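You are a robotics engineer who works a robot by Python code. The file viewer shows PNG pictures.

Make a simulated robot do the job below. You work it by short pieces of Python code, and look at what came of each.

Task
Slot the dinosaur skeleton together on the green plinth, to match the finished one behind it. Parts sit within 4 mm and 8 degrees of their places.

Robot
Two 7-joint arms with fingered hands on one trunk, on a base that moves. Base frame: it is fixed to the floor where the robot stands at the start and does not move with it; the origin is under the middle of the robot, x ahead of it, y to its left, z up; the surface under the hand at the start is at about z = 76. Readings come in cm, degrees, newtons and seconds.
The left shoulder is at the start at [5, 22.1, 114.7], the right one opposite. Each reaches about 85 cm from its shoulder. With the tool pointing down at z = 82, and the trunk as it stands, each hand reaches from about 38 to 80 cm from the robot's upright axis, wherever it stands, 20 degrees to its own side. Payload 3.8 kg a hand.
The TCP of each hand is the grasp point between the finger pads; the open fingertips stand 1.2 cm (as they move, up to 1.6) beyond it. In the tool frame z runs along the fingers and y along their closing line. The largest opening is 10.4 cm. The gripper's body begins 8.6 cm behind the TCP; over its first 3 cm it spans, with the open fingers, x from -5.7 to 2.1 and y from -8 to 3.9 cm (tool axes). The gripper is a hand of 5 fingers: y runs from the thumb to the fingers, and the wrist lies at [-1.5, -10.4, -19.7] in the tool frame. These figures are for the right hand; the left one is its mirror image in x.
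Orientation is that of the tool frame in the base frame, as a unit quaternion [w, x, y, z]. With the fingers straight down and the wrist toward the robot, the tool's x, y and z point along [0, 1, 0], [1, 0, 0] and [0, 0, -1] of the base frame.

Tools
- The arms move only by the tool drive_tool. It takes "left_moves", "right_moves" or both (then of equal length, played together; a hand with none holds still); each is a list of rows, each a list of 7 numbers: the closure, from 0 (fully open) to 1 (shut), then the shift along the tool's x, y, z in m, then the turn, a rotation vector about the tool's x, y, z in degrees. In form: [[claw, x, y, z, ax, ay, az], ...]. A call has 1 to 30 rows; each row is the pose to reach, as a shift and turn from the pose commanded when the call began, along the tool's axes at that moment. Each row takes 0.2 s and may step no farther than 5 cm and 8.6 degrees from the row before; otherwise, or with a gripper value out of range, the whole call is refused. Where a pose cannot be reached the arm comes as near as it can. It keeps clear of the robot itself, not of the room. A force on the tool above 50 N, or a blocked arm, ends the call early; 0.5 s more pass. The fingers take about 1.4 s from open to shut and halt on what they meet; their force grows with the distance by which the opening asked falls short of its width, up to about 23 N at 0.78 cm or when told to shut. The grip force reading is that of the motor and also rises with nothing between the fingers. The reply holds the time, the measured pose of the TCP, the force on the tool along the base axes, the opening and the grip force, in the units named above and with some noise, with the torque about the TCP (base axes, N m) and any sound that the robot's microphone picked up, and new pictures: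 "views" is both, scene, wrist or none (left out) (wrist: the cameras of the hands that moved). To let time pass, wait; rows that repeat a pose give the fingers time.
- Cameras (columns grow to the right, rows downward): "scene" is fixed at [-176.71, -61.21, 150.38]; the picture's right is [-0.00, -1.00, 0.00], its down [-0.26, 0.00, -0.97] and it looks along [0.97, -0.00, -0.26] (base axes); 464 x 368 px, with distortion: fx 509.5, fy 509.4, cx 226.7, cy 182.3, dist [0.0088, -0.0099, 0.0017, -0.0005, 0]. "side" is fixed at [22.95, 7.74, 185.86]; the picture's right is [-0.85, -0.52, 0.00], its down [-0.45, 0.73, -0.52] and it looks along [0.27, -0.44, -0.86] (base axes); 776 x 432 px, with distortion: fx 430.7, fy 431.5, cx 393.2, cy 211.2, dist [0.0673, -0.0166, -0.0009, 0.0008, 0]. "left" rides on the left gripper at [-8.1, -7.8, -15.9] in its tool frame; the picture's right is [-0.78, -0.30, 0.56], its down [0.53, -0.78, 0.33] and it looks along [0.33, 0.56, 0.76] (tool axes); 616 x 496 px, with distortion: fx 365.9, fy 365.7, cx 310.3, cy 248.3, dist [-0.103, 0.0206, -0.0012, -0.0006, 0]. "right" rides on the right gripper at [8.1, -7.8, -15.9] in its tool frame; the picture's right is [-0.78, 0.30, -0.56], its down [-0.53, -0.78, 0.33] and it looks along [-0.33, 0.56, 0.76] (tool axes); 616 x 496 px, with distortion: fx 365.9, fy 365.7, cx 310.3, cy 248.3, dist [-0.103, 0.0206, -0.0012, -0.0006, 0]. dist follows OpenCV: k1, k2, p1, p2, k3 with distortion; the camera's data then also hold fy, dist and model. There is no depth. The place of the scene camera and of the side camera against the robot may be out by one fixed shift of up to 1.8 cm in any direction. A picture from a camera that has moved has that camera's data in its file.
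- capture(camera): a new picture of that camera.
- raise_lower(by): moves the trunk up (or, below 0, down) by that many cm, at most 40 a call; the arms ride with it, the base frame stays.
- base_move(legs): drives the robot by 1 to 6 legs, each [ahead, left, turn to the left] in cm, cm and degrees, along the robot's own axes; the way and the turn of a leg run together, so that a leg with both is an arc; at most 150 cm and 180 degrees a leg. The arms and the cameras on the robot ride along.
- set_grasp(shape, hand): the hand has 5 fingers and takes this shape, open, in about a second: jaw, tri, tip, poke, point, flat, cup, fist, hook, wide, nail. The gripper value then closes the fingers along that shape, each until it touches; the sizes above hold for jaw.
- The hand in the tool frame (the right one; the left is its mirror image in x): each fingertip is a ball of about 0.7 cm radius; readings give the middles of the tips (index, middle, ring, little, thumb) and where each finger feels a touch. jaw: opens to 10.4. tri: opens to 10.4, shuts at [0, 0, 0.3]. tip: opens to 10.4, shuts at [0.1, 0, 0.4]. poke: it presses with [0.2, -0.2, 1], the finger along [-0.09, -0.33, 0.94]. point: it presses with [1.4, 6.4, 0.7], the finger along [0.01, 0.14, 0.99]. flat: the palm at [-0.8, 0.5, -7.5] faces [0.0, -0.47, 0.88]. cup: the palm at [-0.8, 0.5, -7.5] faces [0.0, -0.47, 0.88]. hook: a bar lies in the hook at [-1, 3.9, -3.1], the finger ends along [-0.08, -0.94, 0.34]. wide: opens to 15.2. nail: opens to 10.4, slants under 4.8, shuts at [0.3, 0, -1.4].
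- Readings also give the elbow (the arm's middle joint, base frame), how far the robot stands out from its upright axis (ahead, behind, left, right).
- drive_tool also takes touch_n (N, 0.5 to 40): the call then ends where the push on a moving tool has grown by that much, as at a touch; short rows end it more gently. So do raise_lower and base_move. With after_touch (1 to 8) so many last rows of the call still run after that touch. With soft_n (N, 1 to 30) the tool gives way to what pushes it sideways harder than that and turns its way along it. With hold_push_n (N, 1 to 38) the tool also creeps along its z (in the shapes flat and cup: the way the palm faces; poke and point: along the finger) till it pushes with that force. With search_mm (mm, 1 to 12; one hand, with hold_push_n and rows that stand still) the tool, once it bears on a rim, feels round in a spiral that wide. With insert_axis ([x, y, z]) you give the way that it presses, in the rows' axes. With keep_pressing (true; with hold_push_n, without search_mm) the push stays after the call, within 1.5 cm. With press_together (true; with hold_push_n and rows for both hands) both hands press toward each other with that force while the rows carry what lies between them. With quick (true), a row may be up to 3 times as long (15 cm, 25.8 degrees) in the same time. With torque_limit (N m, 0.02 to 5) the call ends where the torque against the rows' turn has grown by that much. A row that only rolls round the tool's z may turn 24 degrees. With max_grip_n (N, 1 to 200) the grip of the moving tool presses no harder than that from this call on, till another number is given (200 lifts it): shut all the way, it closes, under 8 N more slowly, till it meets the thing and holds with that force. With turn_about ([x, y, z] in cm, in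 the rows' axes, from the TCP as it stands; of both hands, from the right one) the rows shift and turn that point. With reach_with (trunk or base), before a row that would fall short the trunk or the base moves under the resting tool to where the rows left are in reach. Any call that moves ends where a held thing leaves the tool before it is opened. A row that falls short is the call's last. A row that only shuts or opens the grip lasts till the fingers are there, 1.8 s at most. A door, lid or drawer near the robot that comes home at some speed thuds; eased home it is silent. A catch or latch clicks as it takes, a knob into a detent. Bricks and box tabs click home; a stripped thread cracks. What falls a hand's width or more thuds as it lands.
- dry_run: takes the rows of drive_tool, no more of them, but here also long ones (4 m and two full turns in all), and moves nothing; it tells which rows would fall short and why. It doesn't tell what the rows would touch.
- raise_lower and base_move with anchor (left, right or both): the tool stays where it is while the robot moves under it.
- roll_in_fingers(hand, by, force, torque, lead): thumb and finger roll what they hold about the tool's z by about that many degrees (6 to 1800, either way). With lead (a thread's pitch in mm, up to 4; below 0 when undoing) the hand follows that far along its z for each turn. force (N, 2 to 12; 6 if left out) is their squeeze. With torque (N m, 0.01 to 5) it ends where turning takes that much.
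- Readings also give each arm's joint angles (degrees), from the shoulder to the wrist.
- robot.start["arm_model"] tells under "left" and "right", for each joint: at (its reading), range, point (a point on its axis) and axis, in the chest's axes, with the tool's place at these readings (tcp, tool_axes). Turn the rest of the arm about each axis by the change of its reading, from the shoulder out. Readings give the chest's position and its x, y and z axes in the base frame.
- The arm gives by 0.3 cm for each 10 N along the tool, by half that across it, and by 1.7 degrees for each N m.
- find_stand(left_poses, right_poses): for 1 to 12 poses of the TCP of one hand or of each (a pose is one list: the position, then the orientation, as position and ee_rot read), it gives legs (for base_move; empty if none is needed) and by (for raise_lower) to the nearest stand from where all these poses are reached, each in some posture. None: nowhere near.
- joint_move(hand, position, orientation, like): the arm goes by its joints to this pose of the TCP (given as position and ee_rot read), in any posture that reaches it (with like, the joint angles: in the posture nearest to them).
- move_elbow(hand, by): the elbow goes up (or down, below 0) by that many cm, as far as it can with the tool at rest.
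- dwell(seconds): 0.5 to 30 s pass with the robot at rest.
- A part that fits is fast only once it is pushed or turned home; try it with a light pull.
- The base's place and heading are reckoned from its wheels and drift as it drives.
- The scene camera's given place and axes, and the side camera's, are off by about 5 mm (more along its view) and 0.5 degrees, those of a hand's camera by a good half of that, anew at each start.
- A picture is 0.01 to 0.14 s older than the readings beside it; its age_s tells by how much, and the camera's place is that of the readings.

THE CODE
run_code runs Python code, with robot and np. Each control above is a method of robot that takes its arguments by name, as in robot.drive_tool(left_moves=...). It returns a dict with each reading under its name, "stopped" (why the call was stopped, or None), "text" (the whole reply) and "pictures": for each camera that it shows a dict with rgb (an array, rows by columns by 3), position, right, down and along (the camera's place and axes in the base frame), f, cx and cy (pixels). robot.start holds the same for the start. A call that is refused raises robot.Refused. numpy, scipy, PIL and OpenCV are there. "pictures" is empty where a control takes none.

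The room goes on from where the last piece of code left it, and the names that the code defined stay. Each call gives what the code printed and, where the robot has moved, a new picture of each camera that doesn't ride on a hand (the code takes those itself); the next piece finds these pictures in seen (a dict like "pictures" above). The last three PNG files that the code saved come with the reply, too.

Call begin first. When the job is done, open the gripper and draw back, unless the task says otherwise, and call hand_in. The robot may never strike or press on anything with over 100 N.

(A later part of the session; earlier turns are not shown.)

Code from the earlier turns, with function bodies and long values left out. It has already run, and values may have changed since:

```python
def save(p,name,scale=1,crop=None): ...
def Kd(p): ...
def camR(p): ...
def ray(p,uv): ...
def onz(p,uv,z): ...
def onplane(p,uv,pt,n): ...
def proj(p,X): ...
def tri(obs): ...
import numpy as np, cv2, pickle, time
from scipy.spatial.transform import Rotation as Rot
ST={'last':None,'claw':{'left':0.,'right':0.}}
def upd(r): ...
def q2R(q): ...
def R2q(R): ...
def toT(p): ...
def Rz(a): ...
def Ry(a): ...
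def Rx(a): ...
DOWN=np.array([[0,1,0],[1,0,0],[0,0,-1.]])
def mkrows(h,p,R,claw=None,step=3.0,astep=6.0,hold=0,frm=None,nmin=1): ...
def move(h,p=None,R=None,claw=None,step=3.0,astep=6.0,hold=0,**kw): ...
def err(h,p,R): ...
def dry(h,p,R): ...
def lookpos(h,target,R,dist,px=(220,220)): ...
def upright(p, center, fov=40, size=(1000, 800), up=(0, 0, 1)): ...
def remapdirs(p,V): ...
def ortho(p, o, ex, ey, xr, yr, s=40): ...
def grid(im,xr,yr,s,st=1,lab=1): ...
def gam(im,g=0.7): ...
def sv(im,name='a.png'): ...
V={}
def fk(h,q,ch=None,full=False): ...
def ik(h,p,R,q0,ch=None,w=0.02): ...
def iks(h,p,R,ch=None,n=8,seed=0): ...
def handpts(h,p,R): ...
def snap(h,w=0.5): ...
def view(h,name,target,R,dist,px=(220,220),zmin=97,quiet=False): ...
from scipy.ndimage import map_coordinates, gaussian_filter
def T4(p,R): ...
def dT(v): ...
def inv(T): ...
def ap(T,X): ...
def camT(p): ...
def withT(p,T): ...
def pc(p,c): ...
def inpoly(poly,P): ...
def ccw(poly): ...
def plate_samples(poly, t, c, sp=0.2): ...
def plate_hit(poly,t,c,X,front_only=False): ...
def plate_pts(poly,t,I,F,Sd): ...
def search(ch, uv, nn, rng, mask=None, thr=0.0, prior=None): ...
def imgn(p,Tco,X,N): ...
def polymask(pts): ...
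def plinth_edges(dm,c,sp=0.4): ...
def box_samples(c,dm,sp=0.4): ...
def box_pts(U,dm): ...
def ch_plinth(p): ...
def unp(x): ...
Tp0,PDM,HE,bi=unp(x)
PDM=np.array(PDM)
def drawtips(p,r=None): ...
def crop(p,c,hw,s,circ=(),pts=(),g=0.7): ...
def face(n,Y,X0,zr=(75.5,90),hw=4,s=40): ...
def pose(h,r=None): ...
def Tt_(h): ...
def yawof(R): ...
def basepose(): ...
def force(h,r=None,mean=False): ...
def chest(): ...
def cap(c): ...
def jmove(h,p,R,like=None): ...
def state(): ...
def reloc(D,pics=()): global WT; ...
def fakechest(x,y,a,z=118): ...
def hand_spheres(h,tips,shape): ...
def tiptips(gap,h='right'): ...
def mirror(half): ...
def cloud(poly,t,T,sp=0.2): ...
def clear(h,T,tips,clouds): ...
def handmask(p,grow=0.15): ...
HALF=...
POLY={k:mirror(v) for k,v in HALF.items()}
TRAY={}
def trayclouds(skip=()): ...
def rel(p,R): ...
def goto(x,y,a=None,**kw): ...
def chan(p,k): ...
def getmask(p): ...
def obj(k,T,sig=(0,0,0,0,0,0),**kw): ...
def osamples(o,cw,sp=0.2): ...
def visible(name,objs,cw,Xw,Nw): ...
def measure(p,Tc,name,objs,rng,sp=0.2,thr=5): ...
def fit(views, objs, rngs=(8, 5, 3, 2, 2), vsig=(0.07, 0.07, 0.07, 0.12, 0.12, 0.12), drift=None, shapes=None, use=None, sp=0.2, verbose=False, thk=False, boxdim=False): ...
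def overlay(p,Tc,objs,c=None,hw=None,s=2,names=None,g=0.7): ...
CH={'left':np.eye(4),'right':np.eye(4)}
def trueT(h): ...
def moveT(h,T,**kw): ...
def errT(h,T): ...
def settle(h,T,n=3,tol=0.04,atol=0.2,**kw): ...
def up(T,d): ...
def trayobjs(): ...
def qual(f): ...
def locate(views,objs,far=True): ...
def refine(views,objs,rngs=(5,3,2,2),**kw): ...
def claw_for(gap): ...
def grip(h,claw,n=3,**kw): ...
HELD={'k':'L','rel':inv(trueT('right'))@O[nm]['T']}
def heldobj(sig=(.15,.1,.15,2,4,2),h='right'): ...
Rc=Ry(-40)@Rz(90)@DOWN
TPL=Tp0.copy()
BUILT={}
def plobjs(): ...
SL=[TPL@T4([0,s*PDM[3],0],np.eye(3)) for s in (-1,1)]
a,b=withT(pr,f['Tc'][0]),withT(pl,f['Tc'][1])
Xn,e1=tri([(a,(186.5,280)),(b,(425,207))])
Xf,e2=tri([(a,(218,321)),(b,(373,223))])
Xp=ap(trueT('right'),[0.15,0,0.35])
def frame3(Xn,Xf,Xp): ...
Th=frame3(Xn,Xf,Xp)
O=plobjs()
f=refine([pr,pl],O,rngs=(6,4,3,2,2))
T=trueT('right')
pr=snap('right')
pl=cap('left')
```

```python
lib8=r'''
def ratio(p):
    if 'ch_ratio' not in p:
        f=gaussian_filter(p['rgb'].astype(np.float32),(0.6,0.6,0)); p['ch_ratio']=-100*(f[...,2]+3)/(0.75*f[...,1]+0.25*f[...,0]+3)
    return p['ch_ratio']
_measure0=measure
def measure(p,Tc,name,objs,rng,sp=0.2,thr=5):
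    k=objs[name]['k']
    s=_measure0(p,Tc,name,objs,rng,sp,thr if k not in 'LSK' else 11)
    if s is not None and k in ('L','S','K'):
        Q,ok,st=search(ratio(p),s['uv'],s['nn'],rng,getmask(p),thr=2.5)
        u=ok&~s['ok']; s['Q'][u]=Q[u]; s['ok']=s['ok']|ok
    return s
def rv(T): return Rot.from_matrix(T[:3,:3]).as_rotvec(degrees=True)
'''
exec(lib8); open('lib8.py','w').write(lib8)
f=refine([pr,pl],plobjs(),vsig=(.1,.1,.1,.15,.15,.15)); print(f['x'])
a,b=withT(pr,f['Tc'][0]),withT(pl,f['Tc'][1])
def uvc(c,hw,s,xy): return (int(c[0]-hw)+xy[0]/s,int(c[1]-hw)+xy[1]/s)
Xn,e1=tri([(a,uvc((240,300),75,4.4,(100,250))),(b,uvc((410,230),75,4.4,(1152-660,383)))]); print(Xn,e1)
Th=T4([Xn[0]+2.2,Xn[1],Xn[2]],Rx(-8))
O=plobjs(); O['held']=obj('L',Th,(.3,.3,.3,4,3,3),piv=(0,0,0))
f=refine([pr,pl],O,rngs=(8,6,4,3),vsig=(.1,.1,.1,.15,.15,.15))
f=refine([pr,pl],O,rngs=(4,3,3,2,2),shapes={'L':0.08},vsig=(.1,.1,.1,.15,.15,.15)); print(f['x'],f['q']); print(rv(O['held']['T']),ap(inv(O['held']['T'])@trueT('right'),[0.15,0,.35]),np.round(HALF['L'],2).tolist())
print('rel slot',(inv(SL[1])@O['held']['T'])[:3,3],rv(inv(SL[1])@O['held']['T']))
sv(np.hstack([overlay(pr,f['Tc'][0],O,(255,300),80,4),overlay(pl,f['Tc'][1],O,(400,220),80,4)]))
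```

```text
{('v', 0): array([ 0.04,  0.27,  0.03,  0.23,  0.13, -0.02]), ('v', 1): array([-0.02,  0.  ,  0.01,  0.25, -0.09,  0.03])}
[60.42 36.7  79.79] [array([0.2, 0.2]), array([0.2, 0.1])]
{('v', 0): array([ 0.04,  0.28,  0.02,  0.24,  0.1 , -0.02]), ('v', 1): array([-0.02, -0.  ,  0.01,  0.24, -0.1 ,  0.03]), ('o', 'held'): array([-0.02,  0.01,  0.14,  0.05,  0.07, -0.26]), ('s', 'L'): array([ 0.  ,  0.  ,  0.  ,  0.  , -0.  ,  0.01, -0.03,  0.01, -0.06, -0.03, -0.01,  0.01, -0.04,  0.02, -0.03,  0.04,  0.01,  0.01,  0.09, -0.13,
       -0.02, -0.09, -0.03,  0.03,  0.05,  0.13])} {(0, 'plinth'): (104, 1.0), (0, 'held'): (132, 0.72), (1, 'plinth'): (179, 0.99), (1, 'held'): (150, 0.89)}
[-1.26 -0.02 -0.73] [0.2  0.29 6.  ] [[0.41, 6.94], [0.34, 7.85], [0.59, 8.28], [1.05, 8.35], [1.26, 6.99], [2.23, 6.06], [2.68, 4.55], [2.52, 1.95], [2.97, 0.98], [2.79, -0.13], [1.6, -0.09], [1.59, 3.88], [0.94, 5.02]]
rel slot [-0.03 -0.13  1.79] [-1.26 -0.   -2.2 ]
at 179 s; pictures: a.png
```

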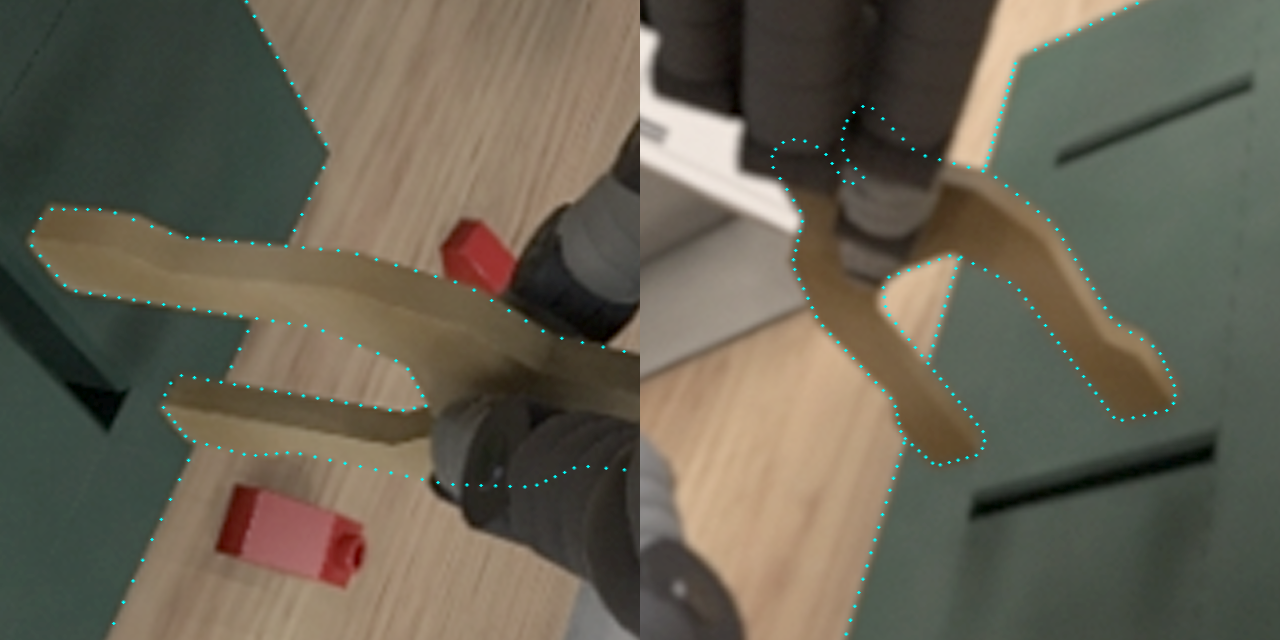

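```python
HALF['L']=np.array([[0.37,6.94],[0.35,7.85],[0.59,8.3],[1.05,8.32],[1.26,6.99],[2.23,6.06],[2.68,4.55],[2.52,1.6],[2.9,1.05],[2.88,0.2],[2.7,-0.11],[1.6,-0.11],[1.59,3.88],[0.94,5.02]]); POLY['L']=mirror(HALF['L'])
HELD['rel']=inv(trueT('right'))@O['held']['T']
def look2(goal,cams=('right','left'),sig=(.15,.15,.15,2,2,2),rngs=(5,3,2,2),shapes=None,show=None,hw=70,s=4.4,at=None,pr_=True,objs=None):
    upd(robot.dwell(seconds=0.5)); vs=[cap(c) for c in cams]
    O=(objs or plobjs)(); O['held']=heldobj(sig); O['held'].update(HELD.get('kw',{}))
    f=refine(vs,O,rngs=rngs,vsig=(.15,.15,.12,.2,.2,.2),shapes=shapes)
    HELD['rel']=inv(trueT('right'))@O['held']['T']; D=inv(goal)@O['held']['T']
    if pr_: print(' held-goal',D[:3,3],rv(D),'sd',f['sd'][('o','held')],'q',[f['q'].get((i,'held')) for i in range(len(vs))],'all',qual(f),'vc',[np.round(f['x'][('v',i)][:3],2).tolist() for i in range(len(vs))])
    if show:
        c=ap(O['held']['T'],at if at is not None else [0,0,2])
        sv(np.hstack([overlay(p,Tc,O,c,hw,s) for p,Tc in zip(vs,f['Tc'])]),show)
    LAST.update(vs=vs,O=O,f=f,D=D)
    return D
LAST={}
def partto(Tpart,**kw): return moveT('right',Tpart@inv(HELD['rel']),**kw)
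def partsettle(Tpart,**kw): return settle('right',Tpart@inv(HELD['rel']),**kw)
goal=up(SL[1],0.11)
partto(up(goal,1.2),step=0.5,astep=2); print(partsettle(up(goal,1.2)))
look2(goal,shapes={'L':0.05})
partto(up(goal,0.4),step=0.4,astep=2,touch_n=3); print(partsettle(up(goal,0.4)))
look2(goal,show='a.png'); print(np.round(HALF['L'],2).tolist())
```

```text
(array([ 0.03,  0.05, -0.14]), array([0.11, 0.18, 0.05]))
 held-goal [0.02 0.1  1.02] [-0.07  0.16  0.05] sd [0.03 0.04 0.03 0.24 0.29 0.26] q [(130, 0.59), (151, 0.82)] all (543, 0.85) vc [[0.03, 0.23, 0.02], [-0.02, -0.02, 0.02]]
(array([-0.03,  0.08,  0.09]), array([ 0.1 ,  0.06, -0.03]))
 held-goal [-0.02  0.07  0.48] [ 0.34  0.03 -0.06] sd [0.03 0.04 0.03 0.25 0.3  0.26] q [(129, 0.6), (148, 0.78)] all (529, 0.83) vc [[0.04, 0.15, -0.06], [-0.01, -0.02, 0.01]]
[[0.37, 6.94], [0.35, 7.85], [0.59, 8.3], [1.04, 8.32], [1.26, 7.0], [2.23, 6.07], [2.67, 4.56], [2.51, 1.61], [2.9, 1.05], [2.88, 0.2], [2.7, -0.14], [1.61, -0.14], [1.58, 3.89], [0.94, 5.03]]
at 187 s; pictures: scene, side, a.png
```

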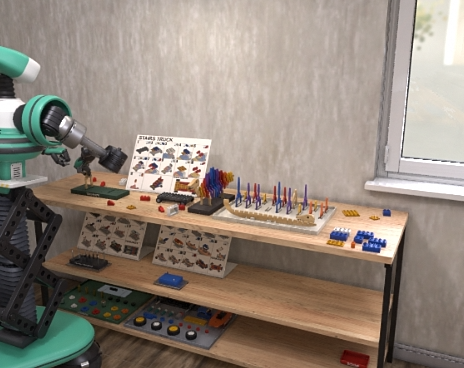

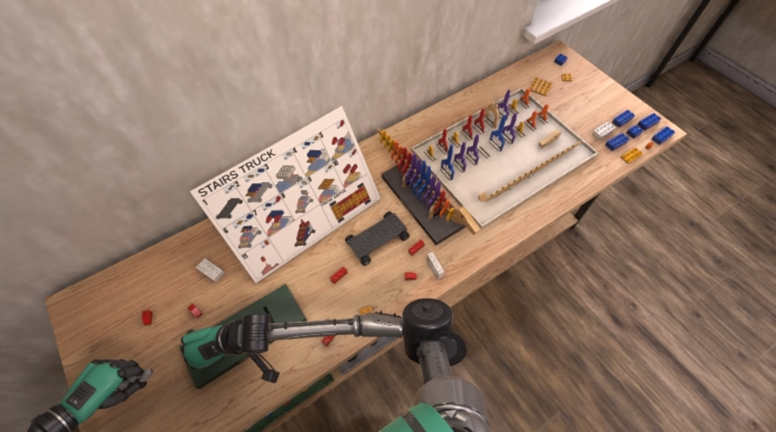

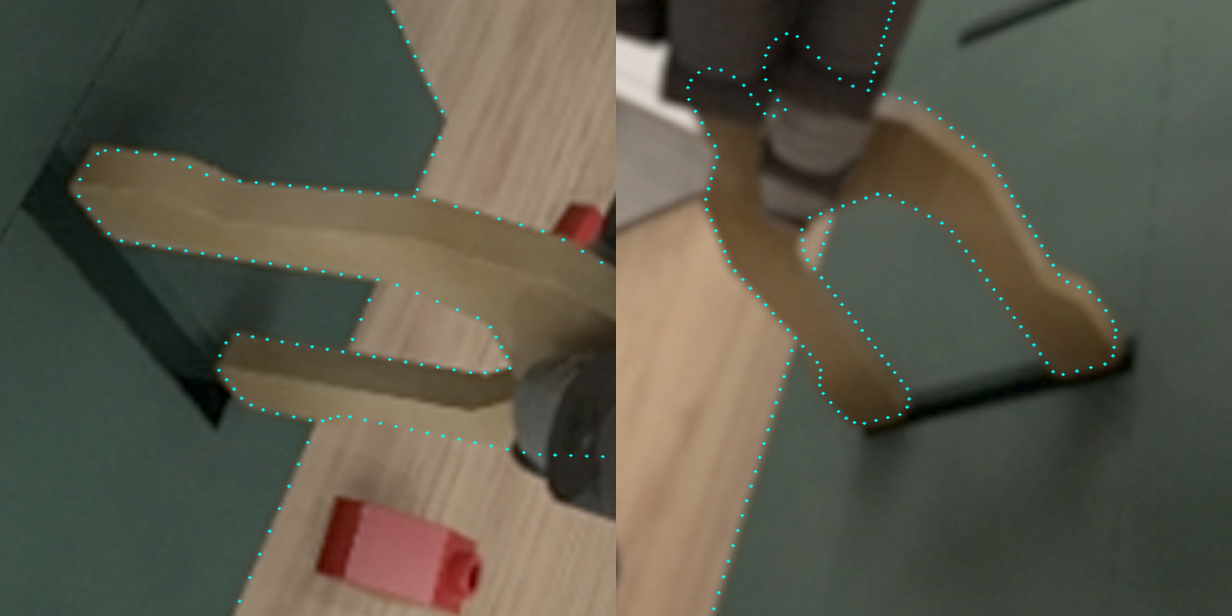

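```python
r=partto(up(goal,-0.5),step=0.15,touch_n=3); print(force('right'))
D=look2(goal)
if not r['stopped']:
    r=partto(up(goal,-2.0),step=0.15,touch_n=3); print(force('right'))
HELD['kw']={'zmin':1.6}
D=look2(goal,show='a.png'); print(force('right',mean=True),ST['last']['right_fingertips'])
```

```text
STOPPED: stopped in row 5 (right hand): the force on the tool changed by as much as was asked; the commanded pose now lies on the row's line, as far along as the tool got
[0.54 0.26 1.6 ]
 held-goal [-0.    0.06  0.12] [-0.19 -0.11  0.1 ] sd [0.03 0.03 0.03 0.26 0.31 0.27] q [(128, 0.57), (149, 0.76)] all (525, 0.82) vc [[0.03, 0.14, -0.05], [-0.01, -0.02, 0.01]]
 held-goal [0.01 0.05 0.14] [-0.3  -0.29 -0.09] sd [0.04 0.04 0.03 0.34 0.45 0.32] q [(79, 0.63), (99, 0.87)] all (425, 0.9) vc [[0.02, 0.13, -0.04], [-0.02, -0.02, 0.02]]
[-0.08  0.4   1.29] [[0.22, 0.62, 0.4], [-0.96, -0.19, -5.73], [-2.51, -0.47, -6.59], [-3.68, -0.49, -7.15], [0.12, -0.74, 0.32]]
at 189 s; pictures: scene, side, a.png
```

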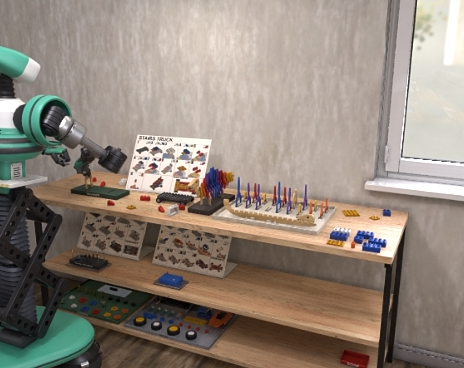

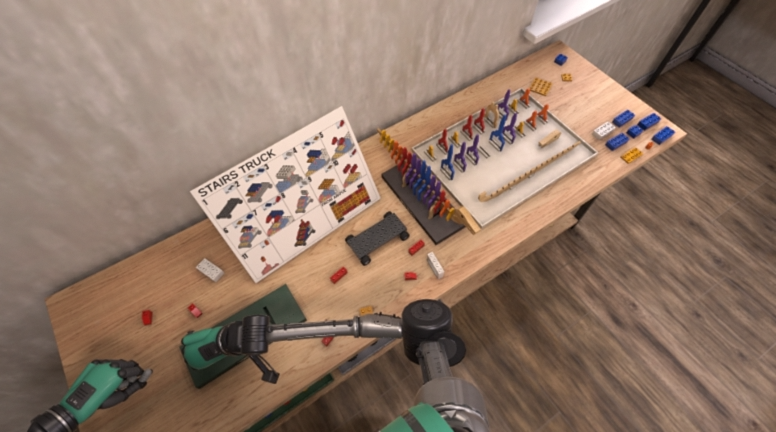

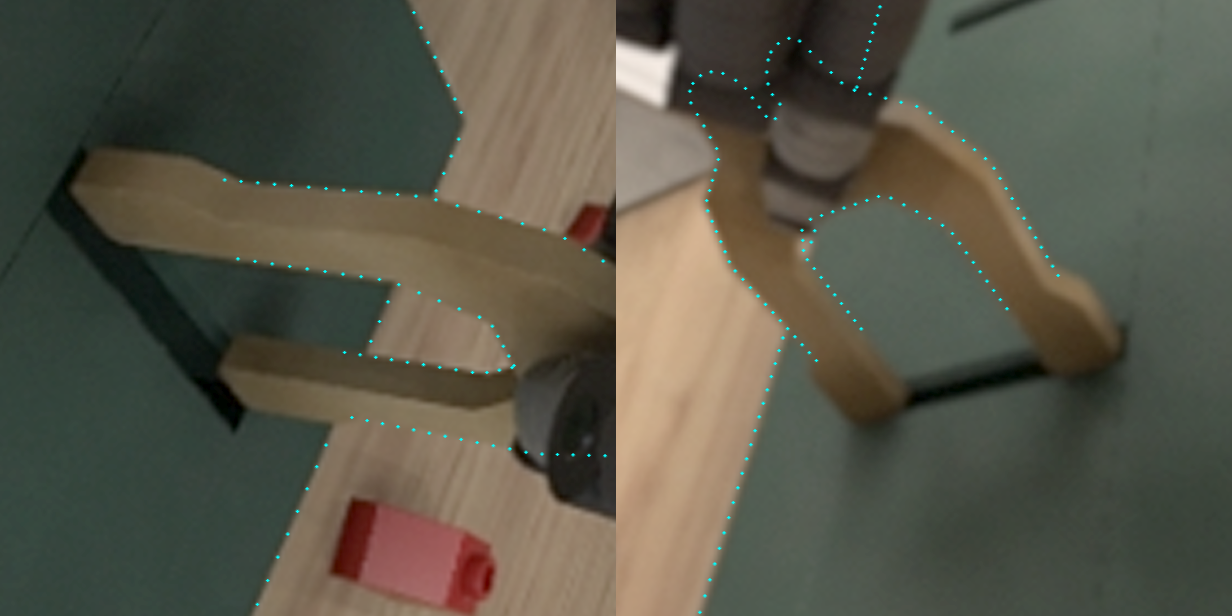

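```python
vs=LAST['vs']; fT=LAST['f']['Tc']
partto(up(goal,0.8),step=0.3)
ims=[]
for n in ('cr4','cr3','cr1','cl4','cl1'):
    p=V[n]; p['grp']=0
    ff=fit([p],{'plinth':obj('plinth',TPL)},rngs=(4,3,2,2)); q=withT(p,ff['Tc'][0]); print(n,ap(inv(TPL),q['position']))
    row=[]
    for s in (1,0):
        im=ortho(q,SL[s][:3,3],TPL[:3,0],TPL[:3,1],(-3.5,3.5),(-1.1,1.1),90); im=np.clip(im.astype(float)*3.0,0,255).astype(np.uint8); row.append(grid(im,(-3.5,3.5),(-1.1,1.1),90,0.5,1))
    ims.append(np.hstack(row))
sv(np.vstack(ims))
```

```text
cr4 [-9.6  -5.16 26.97]
cr3 [-17.17  -3.33  21.93]
cr1 [-15.51  -1.61  24.9 ]
cl4 [-8.69  6.51 26.52]
cl1 [-15.31   0.79  24.36]
at 190 s; pictures: scene, side, a.png
```

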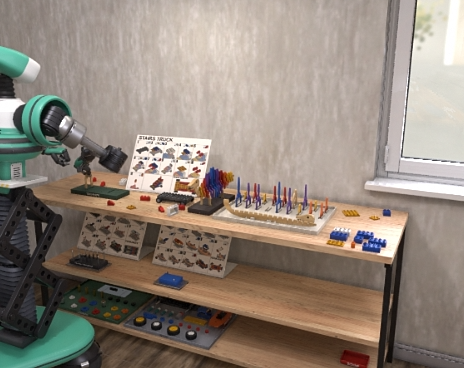

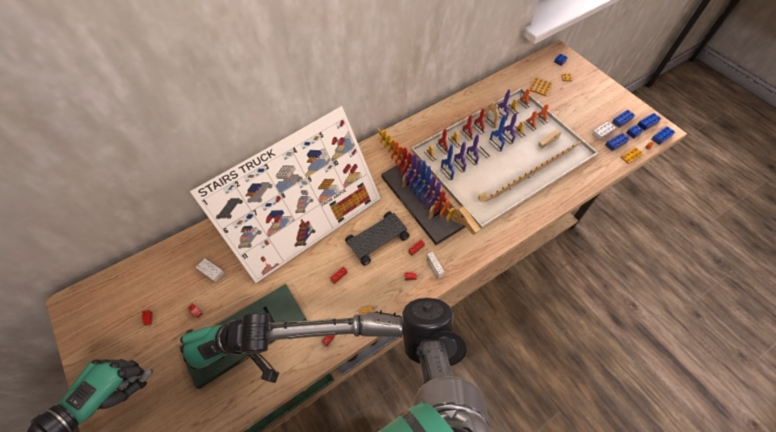

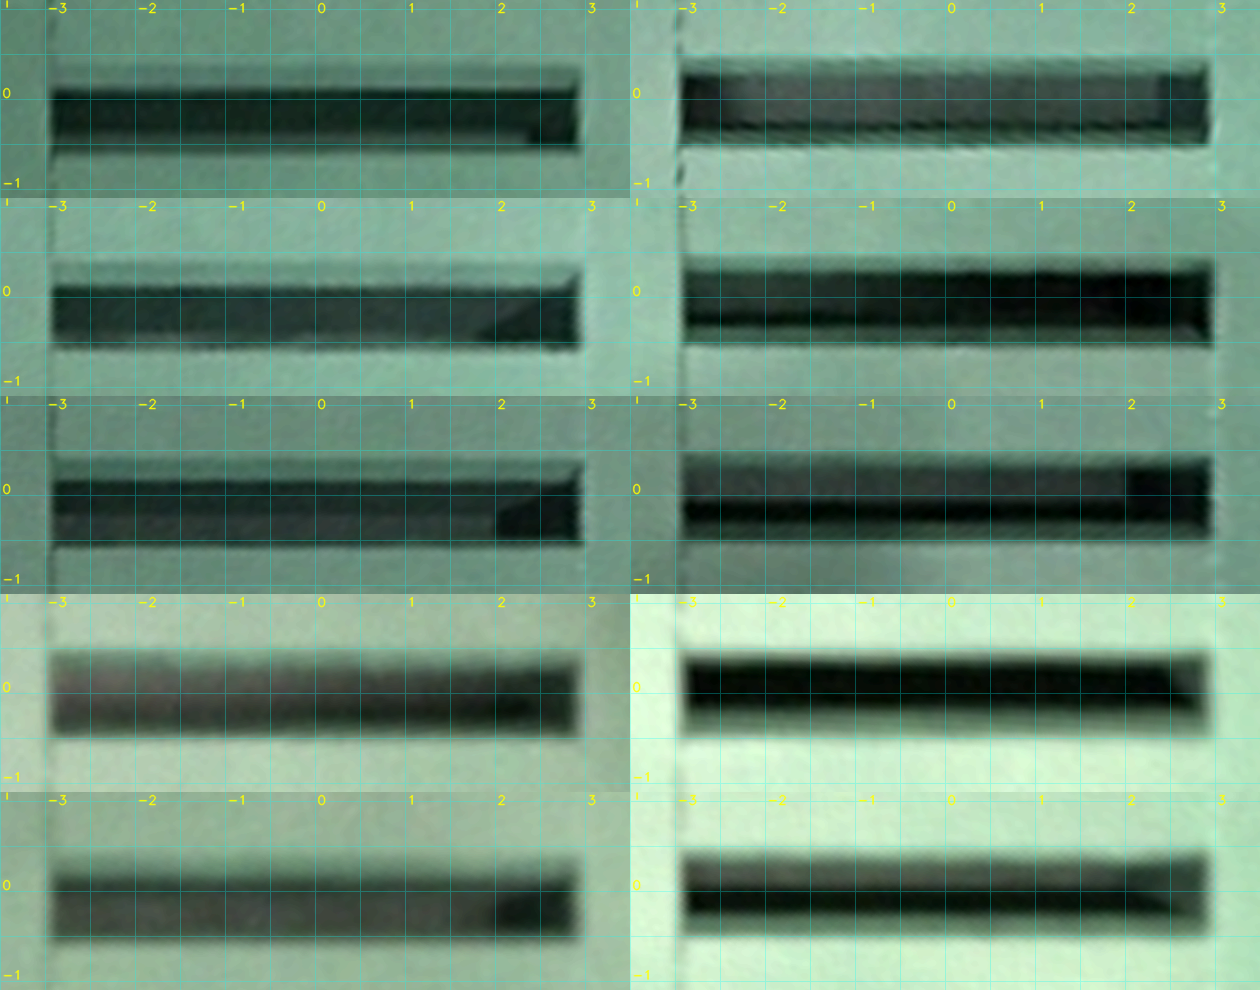

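```python
SL=[TPL@T4([0.01,-6.68,0],np.eye(3)),TPL@T4([0.01,6.535,0],np.eye(3))]
goal=SL[1]@T4([0,-0.08,0.14],np.eye(3)); HELD['kw']={}
partto(up(goal,0.45),step=0.3); partsettle(up(goal,0.45)); look2(goal); print(partsettle(up(goal,0.45)))
r=partto(up(goal,-0.6),step=0.15,touch_n=3); print(force('right'))
HELD['kw']={'zmin':1.6}
D=look2(goal,show='a.png')
```

```text
held-goal [-0.05  0.23  0.41] [ 1.16  0.5  -1.36] sd [0.03 0.03 0.03 0.24 0.3  0.25] q [(130, 0.6), (151, 0.75)] all (533, 0.81) vc [[0.07, 0.25, 0.06], [-0.0, -0.02, -0.0]]
(array([ 0.05, -0.  , -0.06]), array([ 0.24, -0.02, -0.25]))
[-0.35  0.5  -0.2 ]
 held-goal [-0.01 -0.02 -0.7 ] [ 0.36 -0.05  0.13] sd [0.03 0.04 0.03 0.35 0.46 0.32] q [(80, 0.7), (98, 0.83)] all (422, 0.89) vc [[-0.0, 0.21, -0.1], [-0.01, -0.01, 0.02]]
at 199 s; pictures: scene, side, a.png
```

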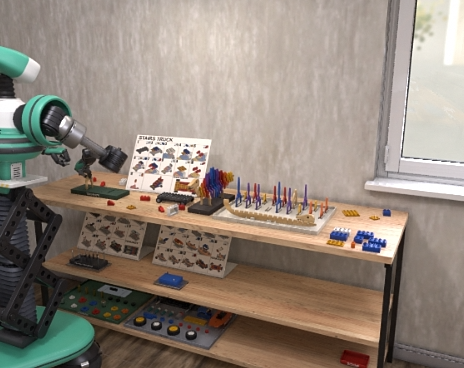

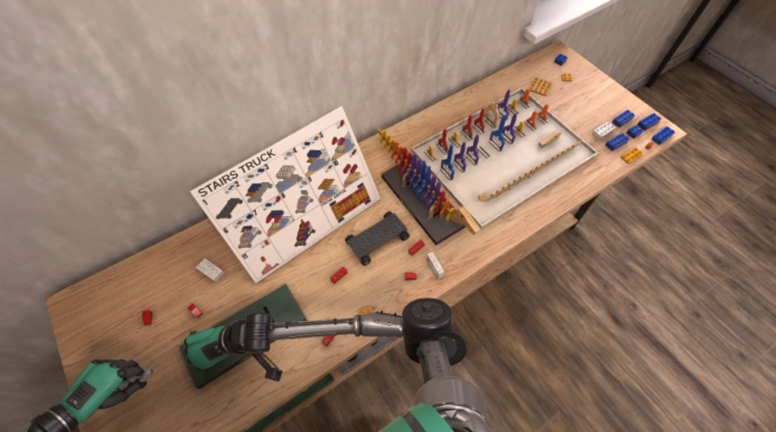

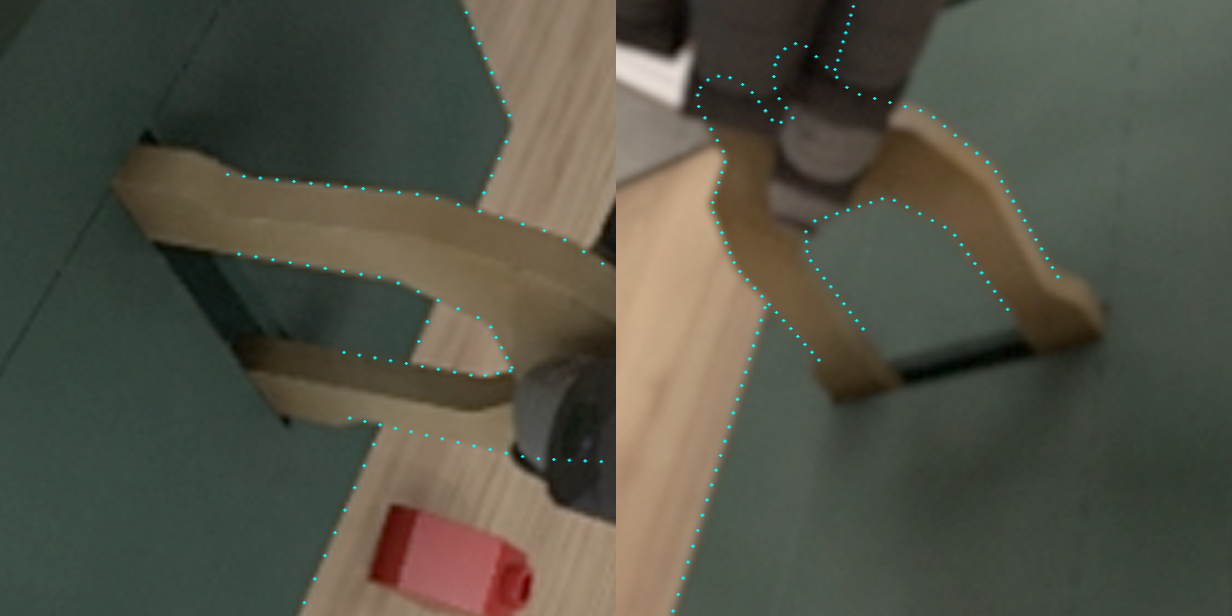

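```python
r=partto(up(goal,-2.0),step=0.15,touch_n=5); print(force('right'))
HELD['kw']={'zmin':2.0}
D=look2(goal); print(force('right',mean=True))
```

```text
STOPPED: stopped in row 8 (right hand): the force on the tool changed by as much as was asked; the commanded pose now lies on the row's line, as far along as the tool got
[-0.49  0.1   2.7 ]
 held-goal [-0.02 -0.   -1.28] [ 0.18 -0.06 -0.05] sd [0.03 0.04 0.04 0.45 0.52 0.37] q [(71, 0.51), (87, 0.85)] all (402, 0.87) vc [[0.09, 0.23, -0.01], [-0.01, -0.01, 0.01]]
[-0.52 -0.05  1.65]
at 201 s; pictures: scene, side
```

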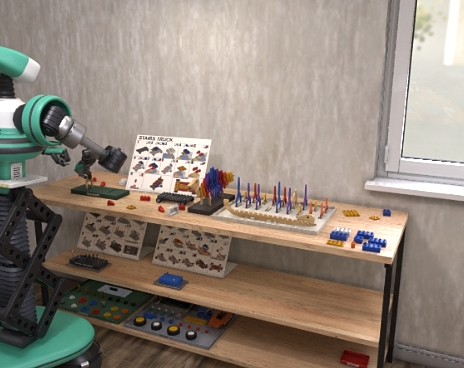

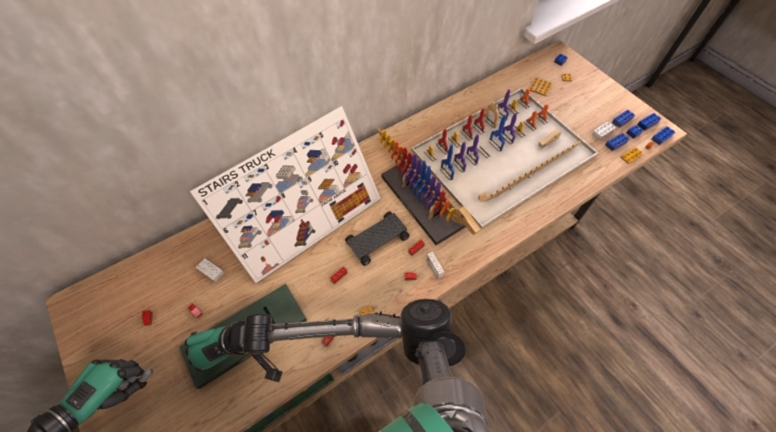

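```python
r=partto(up(goal,-1.9),step=0.1,touch_n=7); print(force('right'))
D=look2(goal)
Tl=LAST['O']['held']['T'].copy()
grip('right',0.8,4); T=trueT('right'); print(ST['last']['right_finger_gap'],force('right'))
moveT('right',up(T,-T[:3,2]*4+[0,0,1]),step=1,touch_n=4)
upd(robot.dwell(seconds=0.5)); vs=[cap('right'),cap('left')]
O=plobjs(); O['L1']=obj('L',Tl,(.1,.1,.1,2,1,1),zmin=1.6); f=refine(vs,O); D=inv(SL[1])@O['L1']['T']; print(D[:3,3],rv(D),f['q'])
BUILT['L1']=('L',O['L1']['T'],{'zmin':1.6})
sv(np.hstack([overlay(p,Tc,O,ap(Tl,[0,0,4.5]),80,4) for p,Tc in zip(vs,f['Tc'])]))
```

```text
STOPPED: stopped in row 7 (right hand): the force on the tool changed by as much as was asked; the commanded pose now lies on the row's line, as far along as the tool got
[-0.97  0.86  2.  ]
 held-goal [ 0.01 -0.01 -1.3 ] [ 0.09 -0.39 -0.11] sd [0.04 0.04 0.03 0.41 0.52 0.33] q [(71, 0.75), (87, 0.85)] all (401, 0.91) vc [[0.09, 0.22, 0.0], [-0.01, -0.01, 0.01]]
2.11 [ 0.49 -0.54  0.6 ]
[-0.   -0.09 -1.14] [-0.28 -0.27 -0.02] {(0, 'plinth'): (109, 1.0), (0, 'L1'): (111, 0.62), (1, 'plinth'): (147, 0.99), (1, 'L1'): (132, 0.9)}
at 209 s; pictures: scene, side, a.png
```

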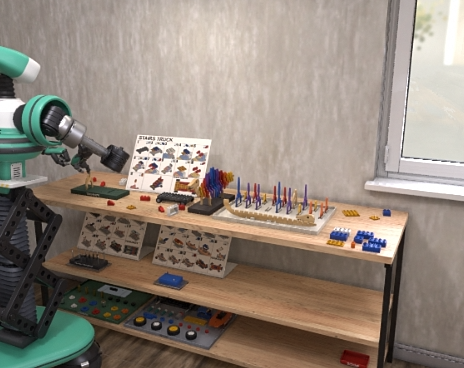

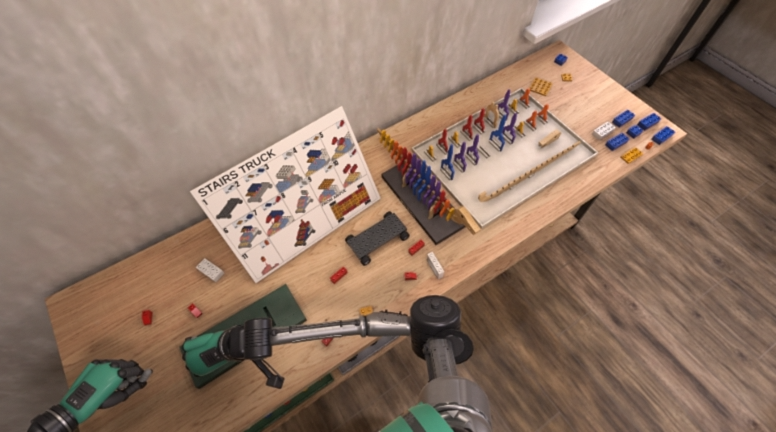

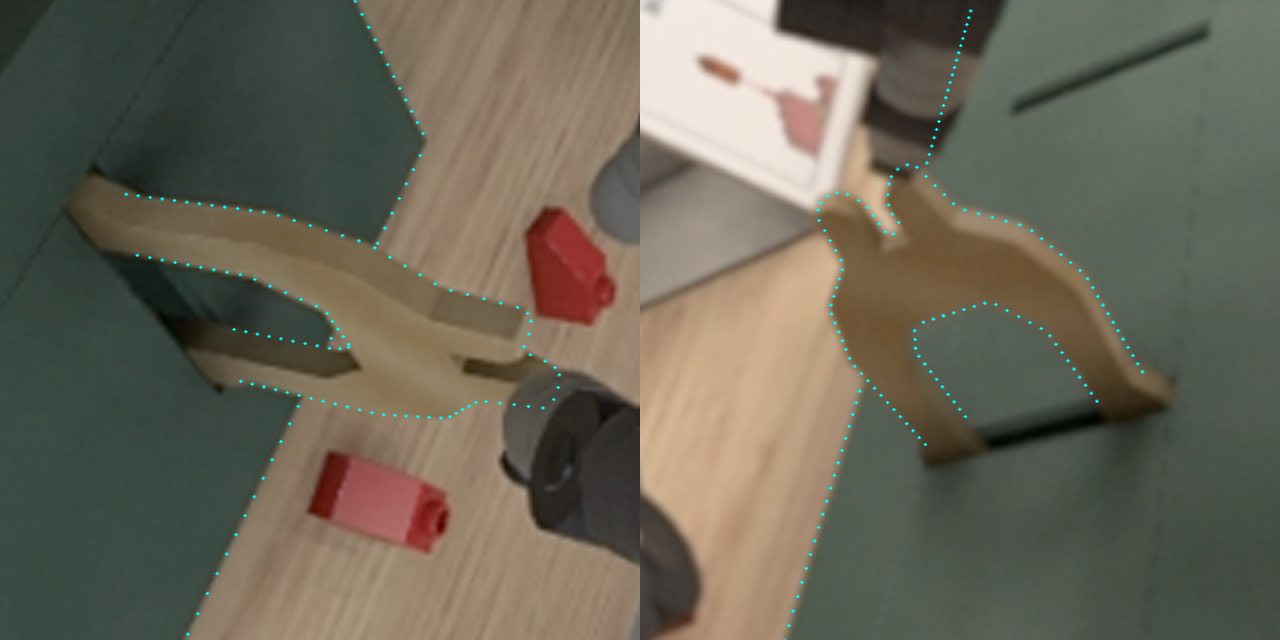

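```python
RLP=Rz(-30)@Ry(-25)@DOWN
def park_left():
    p,R=pose('left'); pt,Rt=rel([42,28,106],RLP)
    if np.linalg.norm(p-pt)>2:
        if p[2]<100: move('left',[p[0]-3,p[1],102],R)
        move('left',pt,Rt)
def park_right(R,off=(50,-15,109)):
    p,R0=pose('right'); pt,Rt=rel(off,np.eye(3))
    if p[2]<off[2]-6: move('right',[p[0],p[1],off[2]-4],R0)
    move('right',pt,R)
park_left(); RV=Rz(50)@Ry(-15)@DOWN; park_right(RV)
goto(16,-54); state()
p=view('right','loc',[78,-62,80],RV,34,(200,215),zmin=94)
locate([p],trayobjs())
nm='b6'; cl=trayclouds()
for tilt in (30,34,38):
    R=TRAY[nm][1][:3,:3]@Ry(-tilt)@Rz(90)@DOWN; G=T4(TRAY[nm][1][:3,3]+[0,0,6.0]-R[:,2]*.35,R)
    print(tilt,ik('right',G[:3,3],R,ST['last']['right_joint angles']))
    for d in (0,2,4,6,8): print(d,clear('right',up(G,d),tiptips(1.9),cl),clear('right',up(G,-R[:,2]*d),tiptips(1.9),cl))
```

```text
t 221.3 base [ 15.59 -52.95   0.08] chest [ 14.78 -52.81 121.14] trunk [-28.2, 17.4]
left [ 57.44 -25.05 105.89] z [ 0.37 -0.21 -0.91] y [ 0.79 -0.45  0.42] gap 9.61 gf 0.1 F [ 0.13 -0.49 -0.1 ] J [-10.  45.  32. 136.  74. -65. -11.] elb [ 15.98  -9.35 101.22]
right [ 65.68 -68.37 108.92] z [ 0.17  0.2  -0.97] y [0.62 0.74 0.26] gap 2.1 gf 0.0 F [-0.32 -0.94 -0.1 ] J [ 55.  60. -36. 114.  86. -62.  -7.] elb [ 33.24 -99.31 112.2 ]
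loc [ 74.77 -75.91  96.52] (array([-0.13,  0.2 ,  0.1 ]), 0.33) [ 49.  51. -37.  86.  91. -56. -37.] elb [ 34.44 -96.59 108.43]
locate: good 0.93 n 933 shift [-0.05  0.53  0.  ] yaw -0.23
30 (array([  60.45,   16.52,  -45.48,   40.16,   83.82,  -54.06, -103.58]), np.float64(0.003577988123387701), np.float64(38.15569878194784))
0 {'b6': 0.43, 'b5': 0.53, 'b7': 1.27, 'f5': 2.04} {'b6': 0.43, 'b5': 0.53, 'b7': 1.27, 'f5': 2.04}
2 {'b6': 0.58, 'b5': 0.85, 'b7': 1.39, 'f5': 2.51} {'b6': 0.55, 'b5': 1.33, 'f5': 1.68, 'b7': 1.74}
4 {'b6': 1.41, 'b7': 1.55, 'b5': 1.88, 'f5': 3.69} {'b6': 1.26, 'f5': 1.91, 'b7': 2.42, 'b5': 2.49}
6 {'b7': 2.19, 'b6': 3.17, 'b5': 3.51, 'f5': 4.93} {'f5': 2.05, 'b6': 2.99, 'b7': 3.18, 'f6': 3.96}
8 {'b7': 3.22, 'b6': 5.09, 'b5': 5.2, 'f5': 6.07} {'f5': 2.22, 'f6': 3.93, 'b7': 4.23, 'b6': 4.91}
34 (array([  57.01,   18.93,  -44.79,   46.41,   82.83,  -50.53, -103.66]), np.float64(0.0022996777368643746), np.float64(41.93443717881155))
0 {'b6': 0.37, 'b5': 0.58, 'b7': 1.36, 'f6': 1.46} {'b6': 0.37, 'b5': 0.58, 'b7': 1.36, 'f6': 1.46}
2 {'b6': 0.58, 'b5': 0.88, 'b7': 1.44, 'f5': 1.98} {'b6': 0.55, 'f5': 1.12, 'b5': 1.42, 'b7': 1.83}
4 {'b6': 1.41, 'b7': 1.58, 'b5': 1.85, 'f5': 3.13} {'f5': 1.2, 'b6': 1.32, 'b7': 2.53, 'b5': 2.64}
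6 {'b7': 2.18, 'b6': 3.16, 'b5': 3.49, 'f5': 4.51} {'f5': 1.32, 'b6': 3.04, 'f6': 3.38, 'b7': 3.39}
8 {'b7': 3.22, 'b6': 5.08, 'b5': 5.19, 'f5': 5.75} {'f5': 1.46, 'f6': 3.41, 'b7': 4.51, 'b6': 4.95}
38 (array([  53.92,   20.73,  -43.98,   51.24,   82.08,  -46.96, -104.66]), np.float64(0.001981454809812861), np.float64(43.730422291993484))
0 {'b6': 0.35, 'b5': 0.62, 'f6': 0.78, 'f5': 1.2} {'b6': 0.35, 'b5': 0.62, 'f6': 0.78, 'f5': 1.2}
2 {'b6': 0.58, 'b5': 0.91, 'b7': 1.48, 'f5': 1.5} {'b6': 0.56, 'f5': 0.67, 'b5': 1.5, 'f6': 1.72}
4 {'b6': 1.41, 'b7': 1.61, 'b5': 1.82, 'f5': 2.59} {'f5': 0.53, 'b6': 1.4, 'f6': 2.56, 'b7': 2.64}
6 {'b7': 2.17, 'b6': 3.16, 'b5': 3.46, 'f5': 4.05} {'f5': 0.61, 'f6': 2.82, 'b6': 3.1, 'b7': 3.59}
8 {'b7': 3.22, 'b6': 5.07, 'b5': 5.19, 'f5': 5.39} {'f5': 0.71, 'f6': 2.92, 'b7': 4.81, 'b6': 5.0}
at 223 s; pictures: scene, side
```

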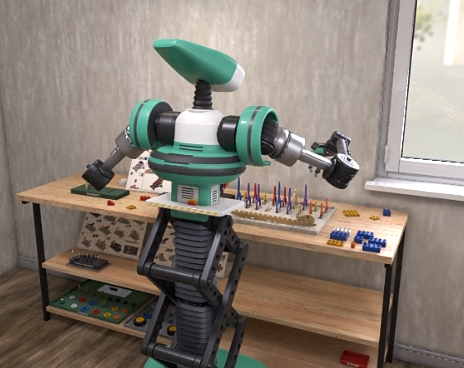

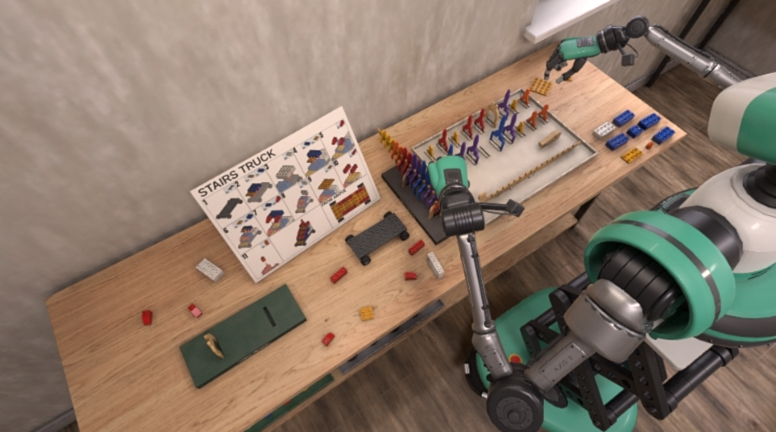

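```python
tilt=29
R=TRAY[nm][1][:3,:3]@Ry(-tilt)@Rz(90)@DOWN; G=T4(TRAY[nm][1][:3,3]+[0,0,6.0]-R[:,2]*.35+[0,0.05,0],R)
def approach(G,hs=(8,3.5),top=14,objs=None,show=None):
    objs=objs or trayobjs
    moveT('right',up(G,top))
    for d in hs:
        r=moveT('right',up(G,d),step=1.5,touch_n=4)
        if r['stopped']: raise RuntimeError('touched')
        p=snap('right'); O=objs(); f=refine([p],O); e=settle('right',up(G,d),tol=0.06,atol=.3); print(' hover',d,qual(f),f['x'][('v',0)],e)
        if qual(f)[1]<0.6: raise RuntimeError('poor fit')
    r=moveT('right',G,step=0.7,touch_n=4)
    if r['stopped']: raise RuntimeError('touched')
    p=snap('right'); O=objs(); f=refine([p],O); print(' at',qual(f),errT('right',G),settle('right',G,touch_n=4))
    if show: sv(overlay(p,f['Tc'][0],O,G[:3,3],90,4),show)
approach(G)
r=grip('right',1.0,4,max_grip_n=15); print(r['right_fingertips'],r['right_touch'],r['right_finger_force'],force('right',mean=True))
p=snap('right'); O=trayobjs(); O[nm]['sig']=np.array([.2,.2,.1,2,2,2.]); f=refine([p],O); print(qual(f),f['x'])
HELD={'k':'L','rel':inv(trueT('right'))@O[nm]['T']}
sv(overlay(p,f['Tc'][0],O,G[:3,3],100,3.5))
```

```text
hover 8 (1400, 0.95) [ 0.27 -0.01 -0.12  0.2   0.23  0.  ] (array([ 0.19, -0.02,  0.1 ]), array([0.18, 0.07, 0.07]))
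 hover 3.5 (1323, 0.94) [ 0.14  0.03 -0.2   0.29  0.29  0.07] (array([ 0.11,  0.01, -0.17]), array([-0.1 , -0.47, -0.24]))
 at (1050, 0.9) (array([-0.22, -0.08,  0.18]), array([-0.38, -0.03, -0.33])) (array([ 0.11, -0.05, -0.  ]), array([-0.14, -0.57,  0.16]))
[[0.08, 0.82, 0.44], [-0.8, -0.31, -5.71], [-2.45, -0.59, -6.44], [-3.57, -0.72, -7.06], [0.02, -0.7, 0.26]] [[0.19, 0.4, 0.42], None, None, None, [0.06, -0.2, 0.28]] 14.5 [-0.03  0.1   0.07]
(1043, 0.91) {('v', 0): array([ 0.25,  0.1 , -0.22,  0.18,  0.13,  0.09]), ('o', 'b6'): array([ 0.02, -0.02,  0.03, -1.2 , -0.94, -0.52])}
at 244 s; pictures: scene, side, a.png
```

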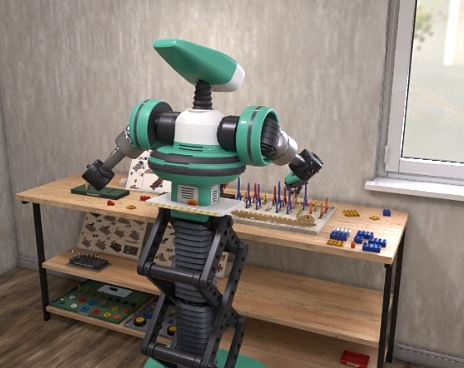

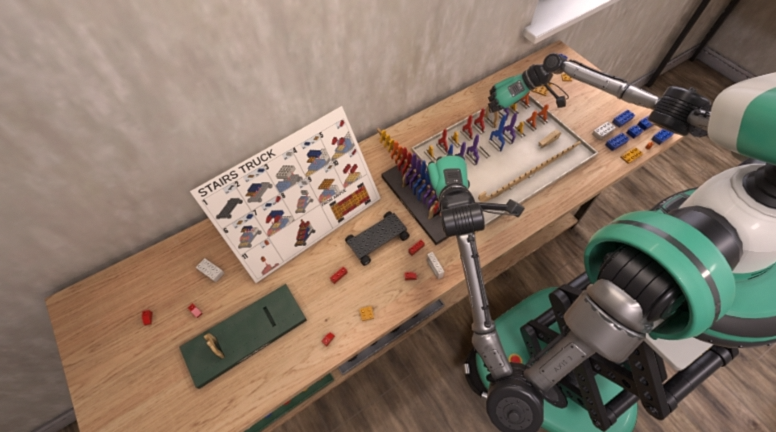

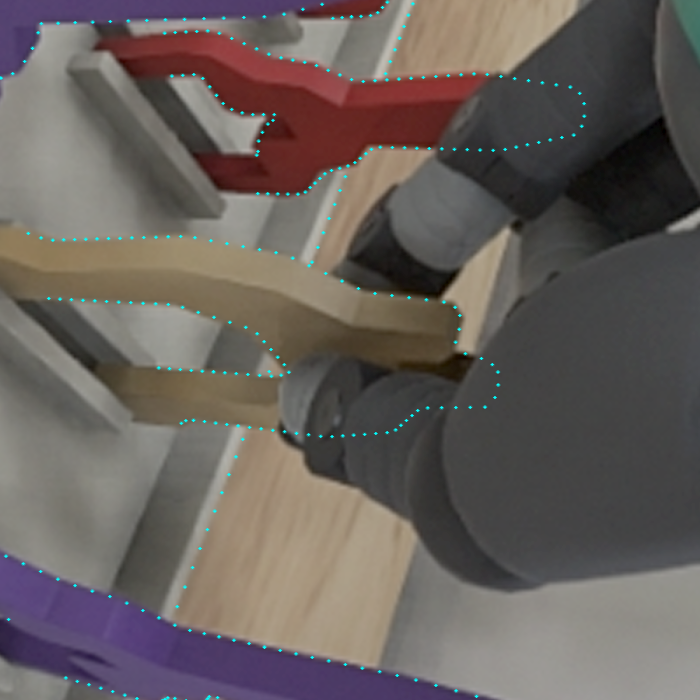

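```python
def lift(nm,h1=2,h2=16):
    T=trueT('right'); r=moveT('right',up(T,h1),step=0.5,touch_n=7); print(' lift F',force('right'),r['right_finger_force'],r['right_finger_gap'])
    if r['stopped']: raise RuntimeError('lift stopped')
    r=moveT('right',up(T,h2),step=1.5,touch_n=7)
    if r['stopped']: raise RuntimeError('lift stopped')
    TRAY.pop(nm,None)
lift(nm); Rh=pose('right')[1]; park_right(Rh)
goto(10,24)
pl=view('left','loc',[63,26,80],Rz(-48)@Ry(-28)@DOWN,32,(420,190),zmin=87)
print(clear('left',Tt_('left'),ST['last']['left_fingertips'],{'L1':cloud(POLY['L'],.6,BUILT['L1'][1])}))
locate([pl],plobjs())
goal=SL[0]@T4([0,-0.08,0.14],np.eye(3))
partto(up(goal,10)); partto(up(goal,2.0),step=1.5,touch_n=3); state()
look2(goal,sig=(.2,.2,.2,4,3,3),rngs=(10,8,5,3,2,2),show='a.png')
```

```text
lift F [ 0.4  -0.36 -0.2 ] 14.7 0.17
loc [59.45 41.52 90.7 ] (array([-0.11,  0.1 , -0.03]), 0.21) [  5.  38.  -5. 111.  77. -49. -41.] elb [17.23 62.96 97.47]
{'L1': 8.12}
locate: good 0.84 n 244 shift [-0.14 -0.3   0.  ] yaw 0.08
t 267.7 base [ 9.38 23.65 -0.27] chest [  9.23  23.72 121.02] trunk [-28.2, 17.5]
left [59.2  41.34 90.67] z [ 0.31 -0.35 -0.88] y [ 0.59 -0.65  0.47] gap 9.61 gf 0.0 F [ 0.36 -0.05  0.7 ] J [  5.  38.  -5. 111.  77. -49. -41.] elb [16.39 63.37 97.47]
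right [62.96 23.31 86.53] z [ 0.48  0.03 -0.88] y [-0.04  1.    0.01] gap 0.18 gf 15.0 F [ 0.03 -0.76  0.3 ] J [ 50.  32. -59.  95.  63. -50. -54.] elb [ 32.76 -11.4  103.41]
 held-goal [-0.21 -0.15  1.95] [-2.39  0.67  0.31] sd [0.03 0.03 0.03 0.27 0.37 0.23] q [(122, 0.76), (126, 0.75)] all (853, 0.81) vc [[-0.03, 0.27, -0.04], [-0.04, 0.01, 0.15]]
at 268 s; pictures: scene, side, a.png
```

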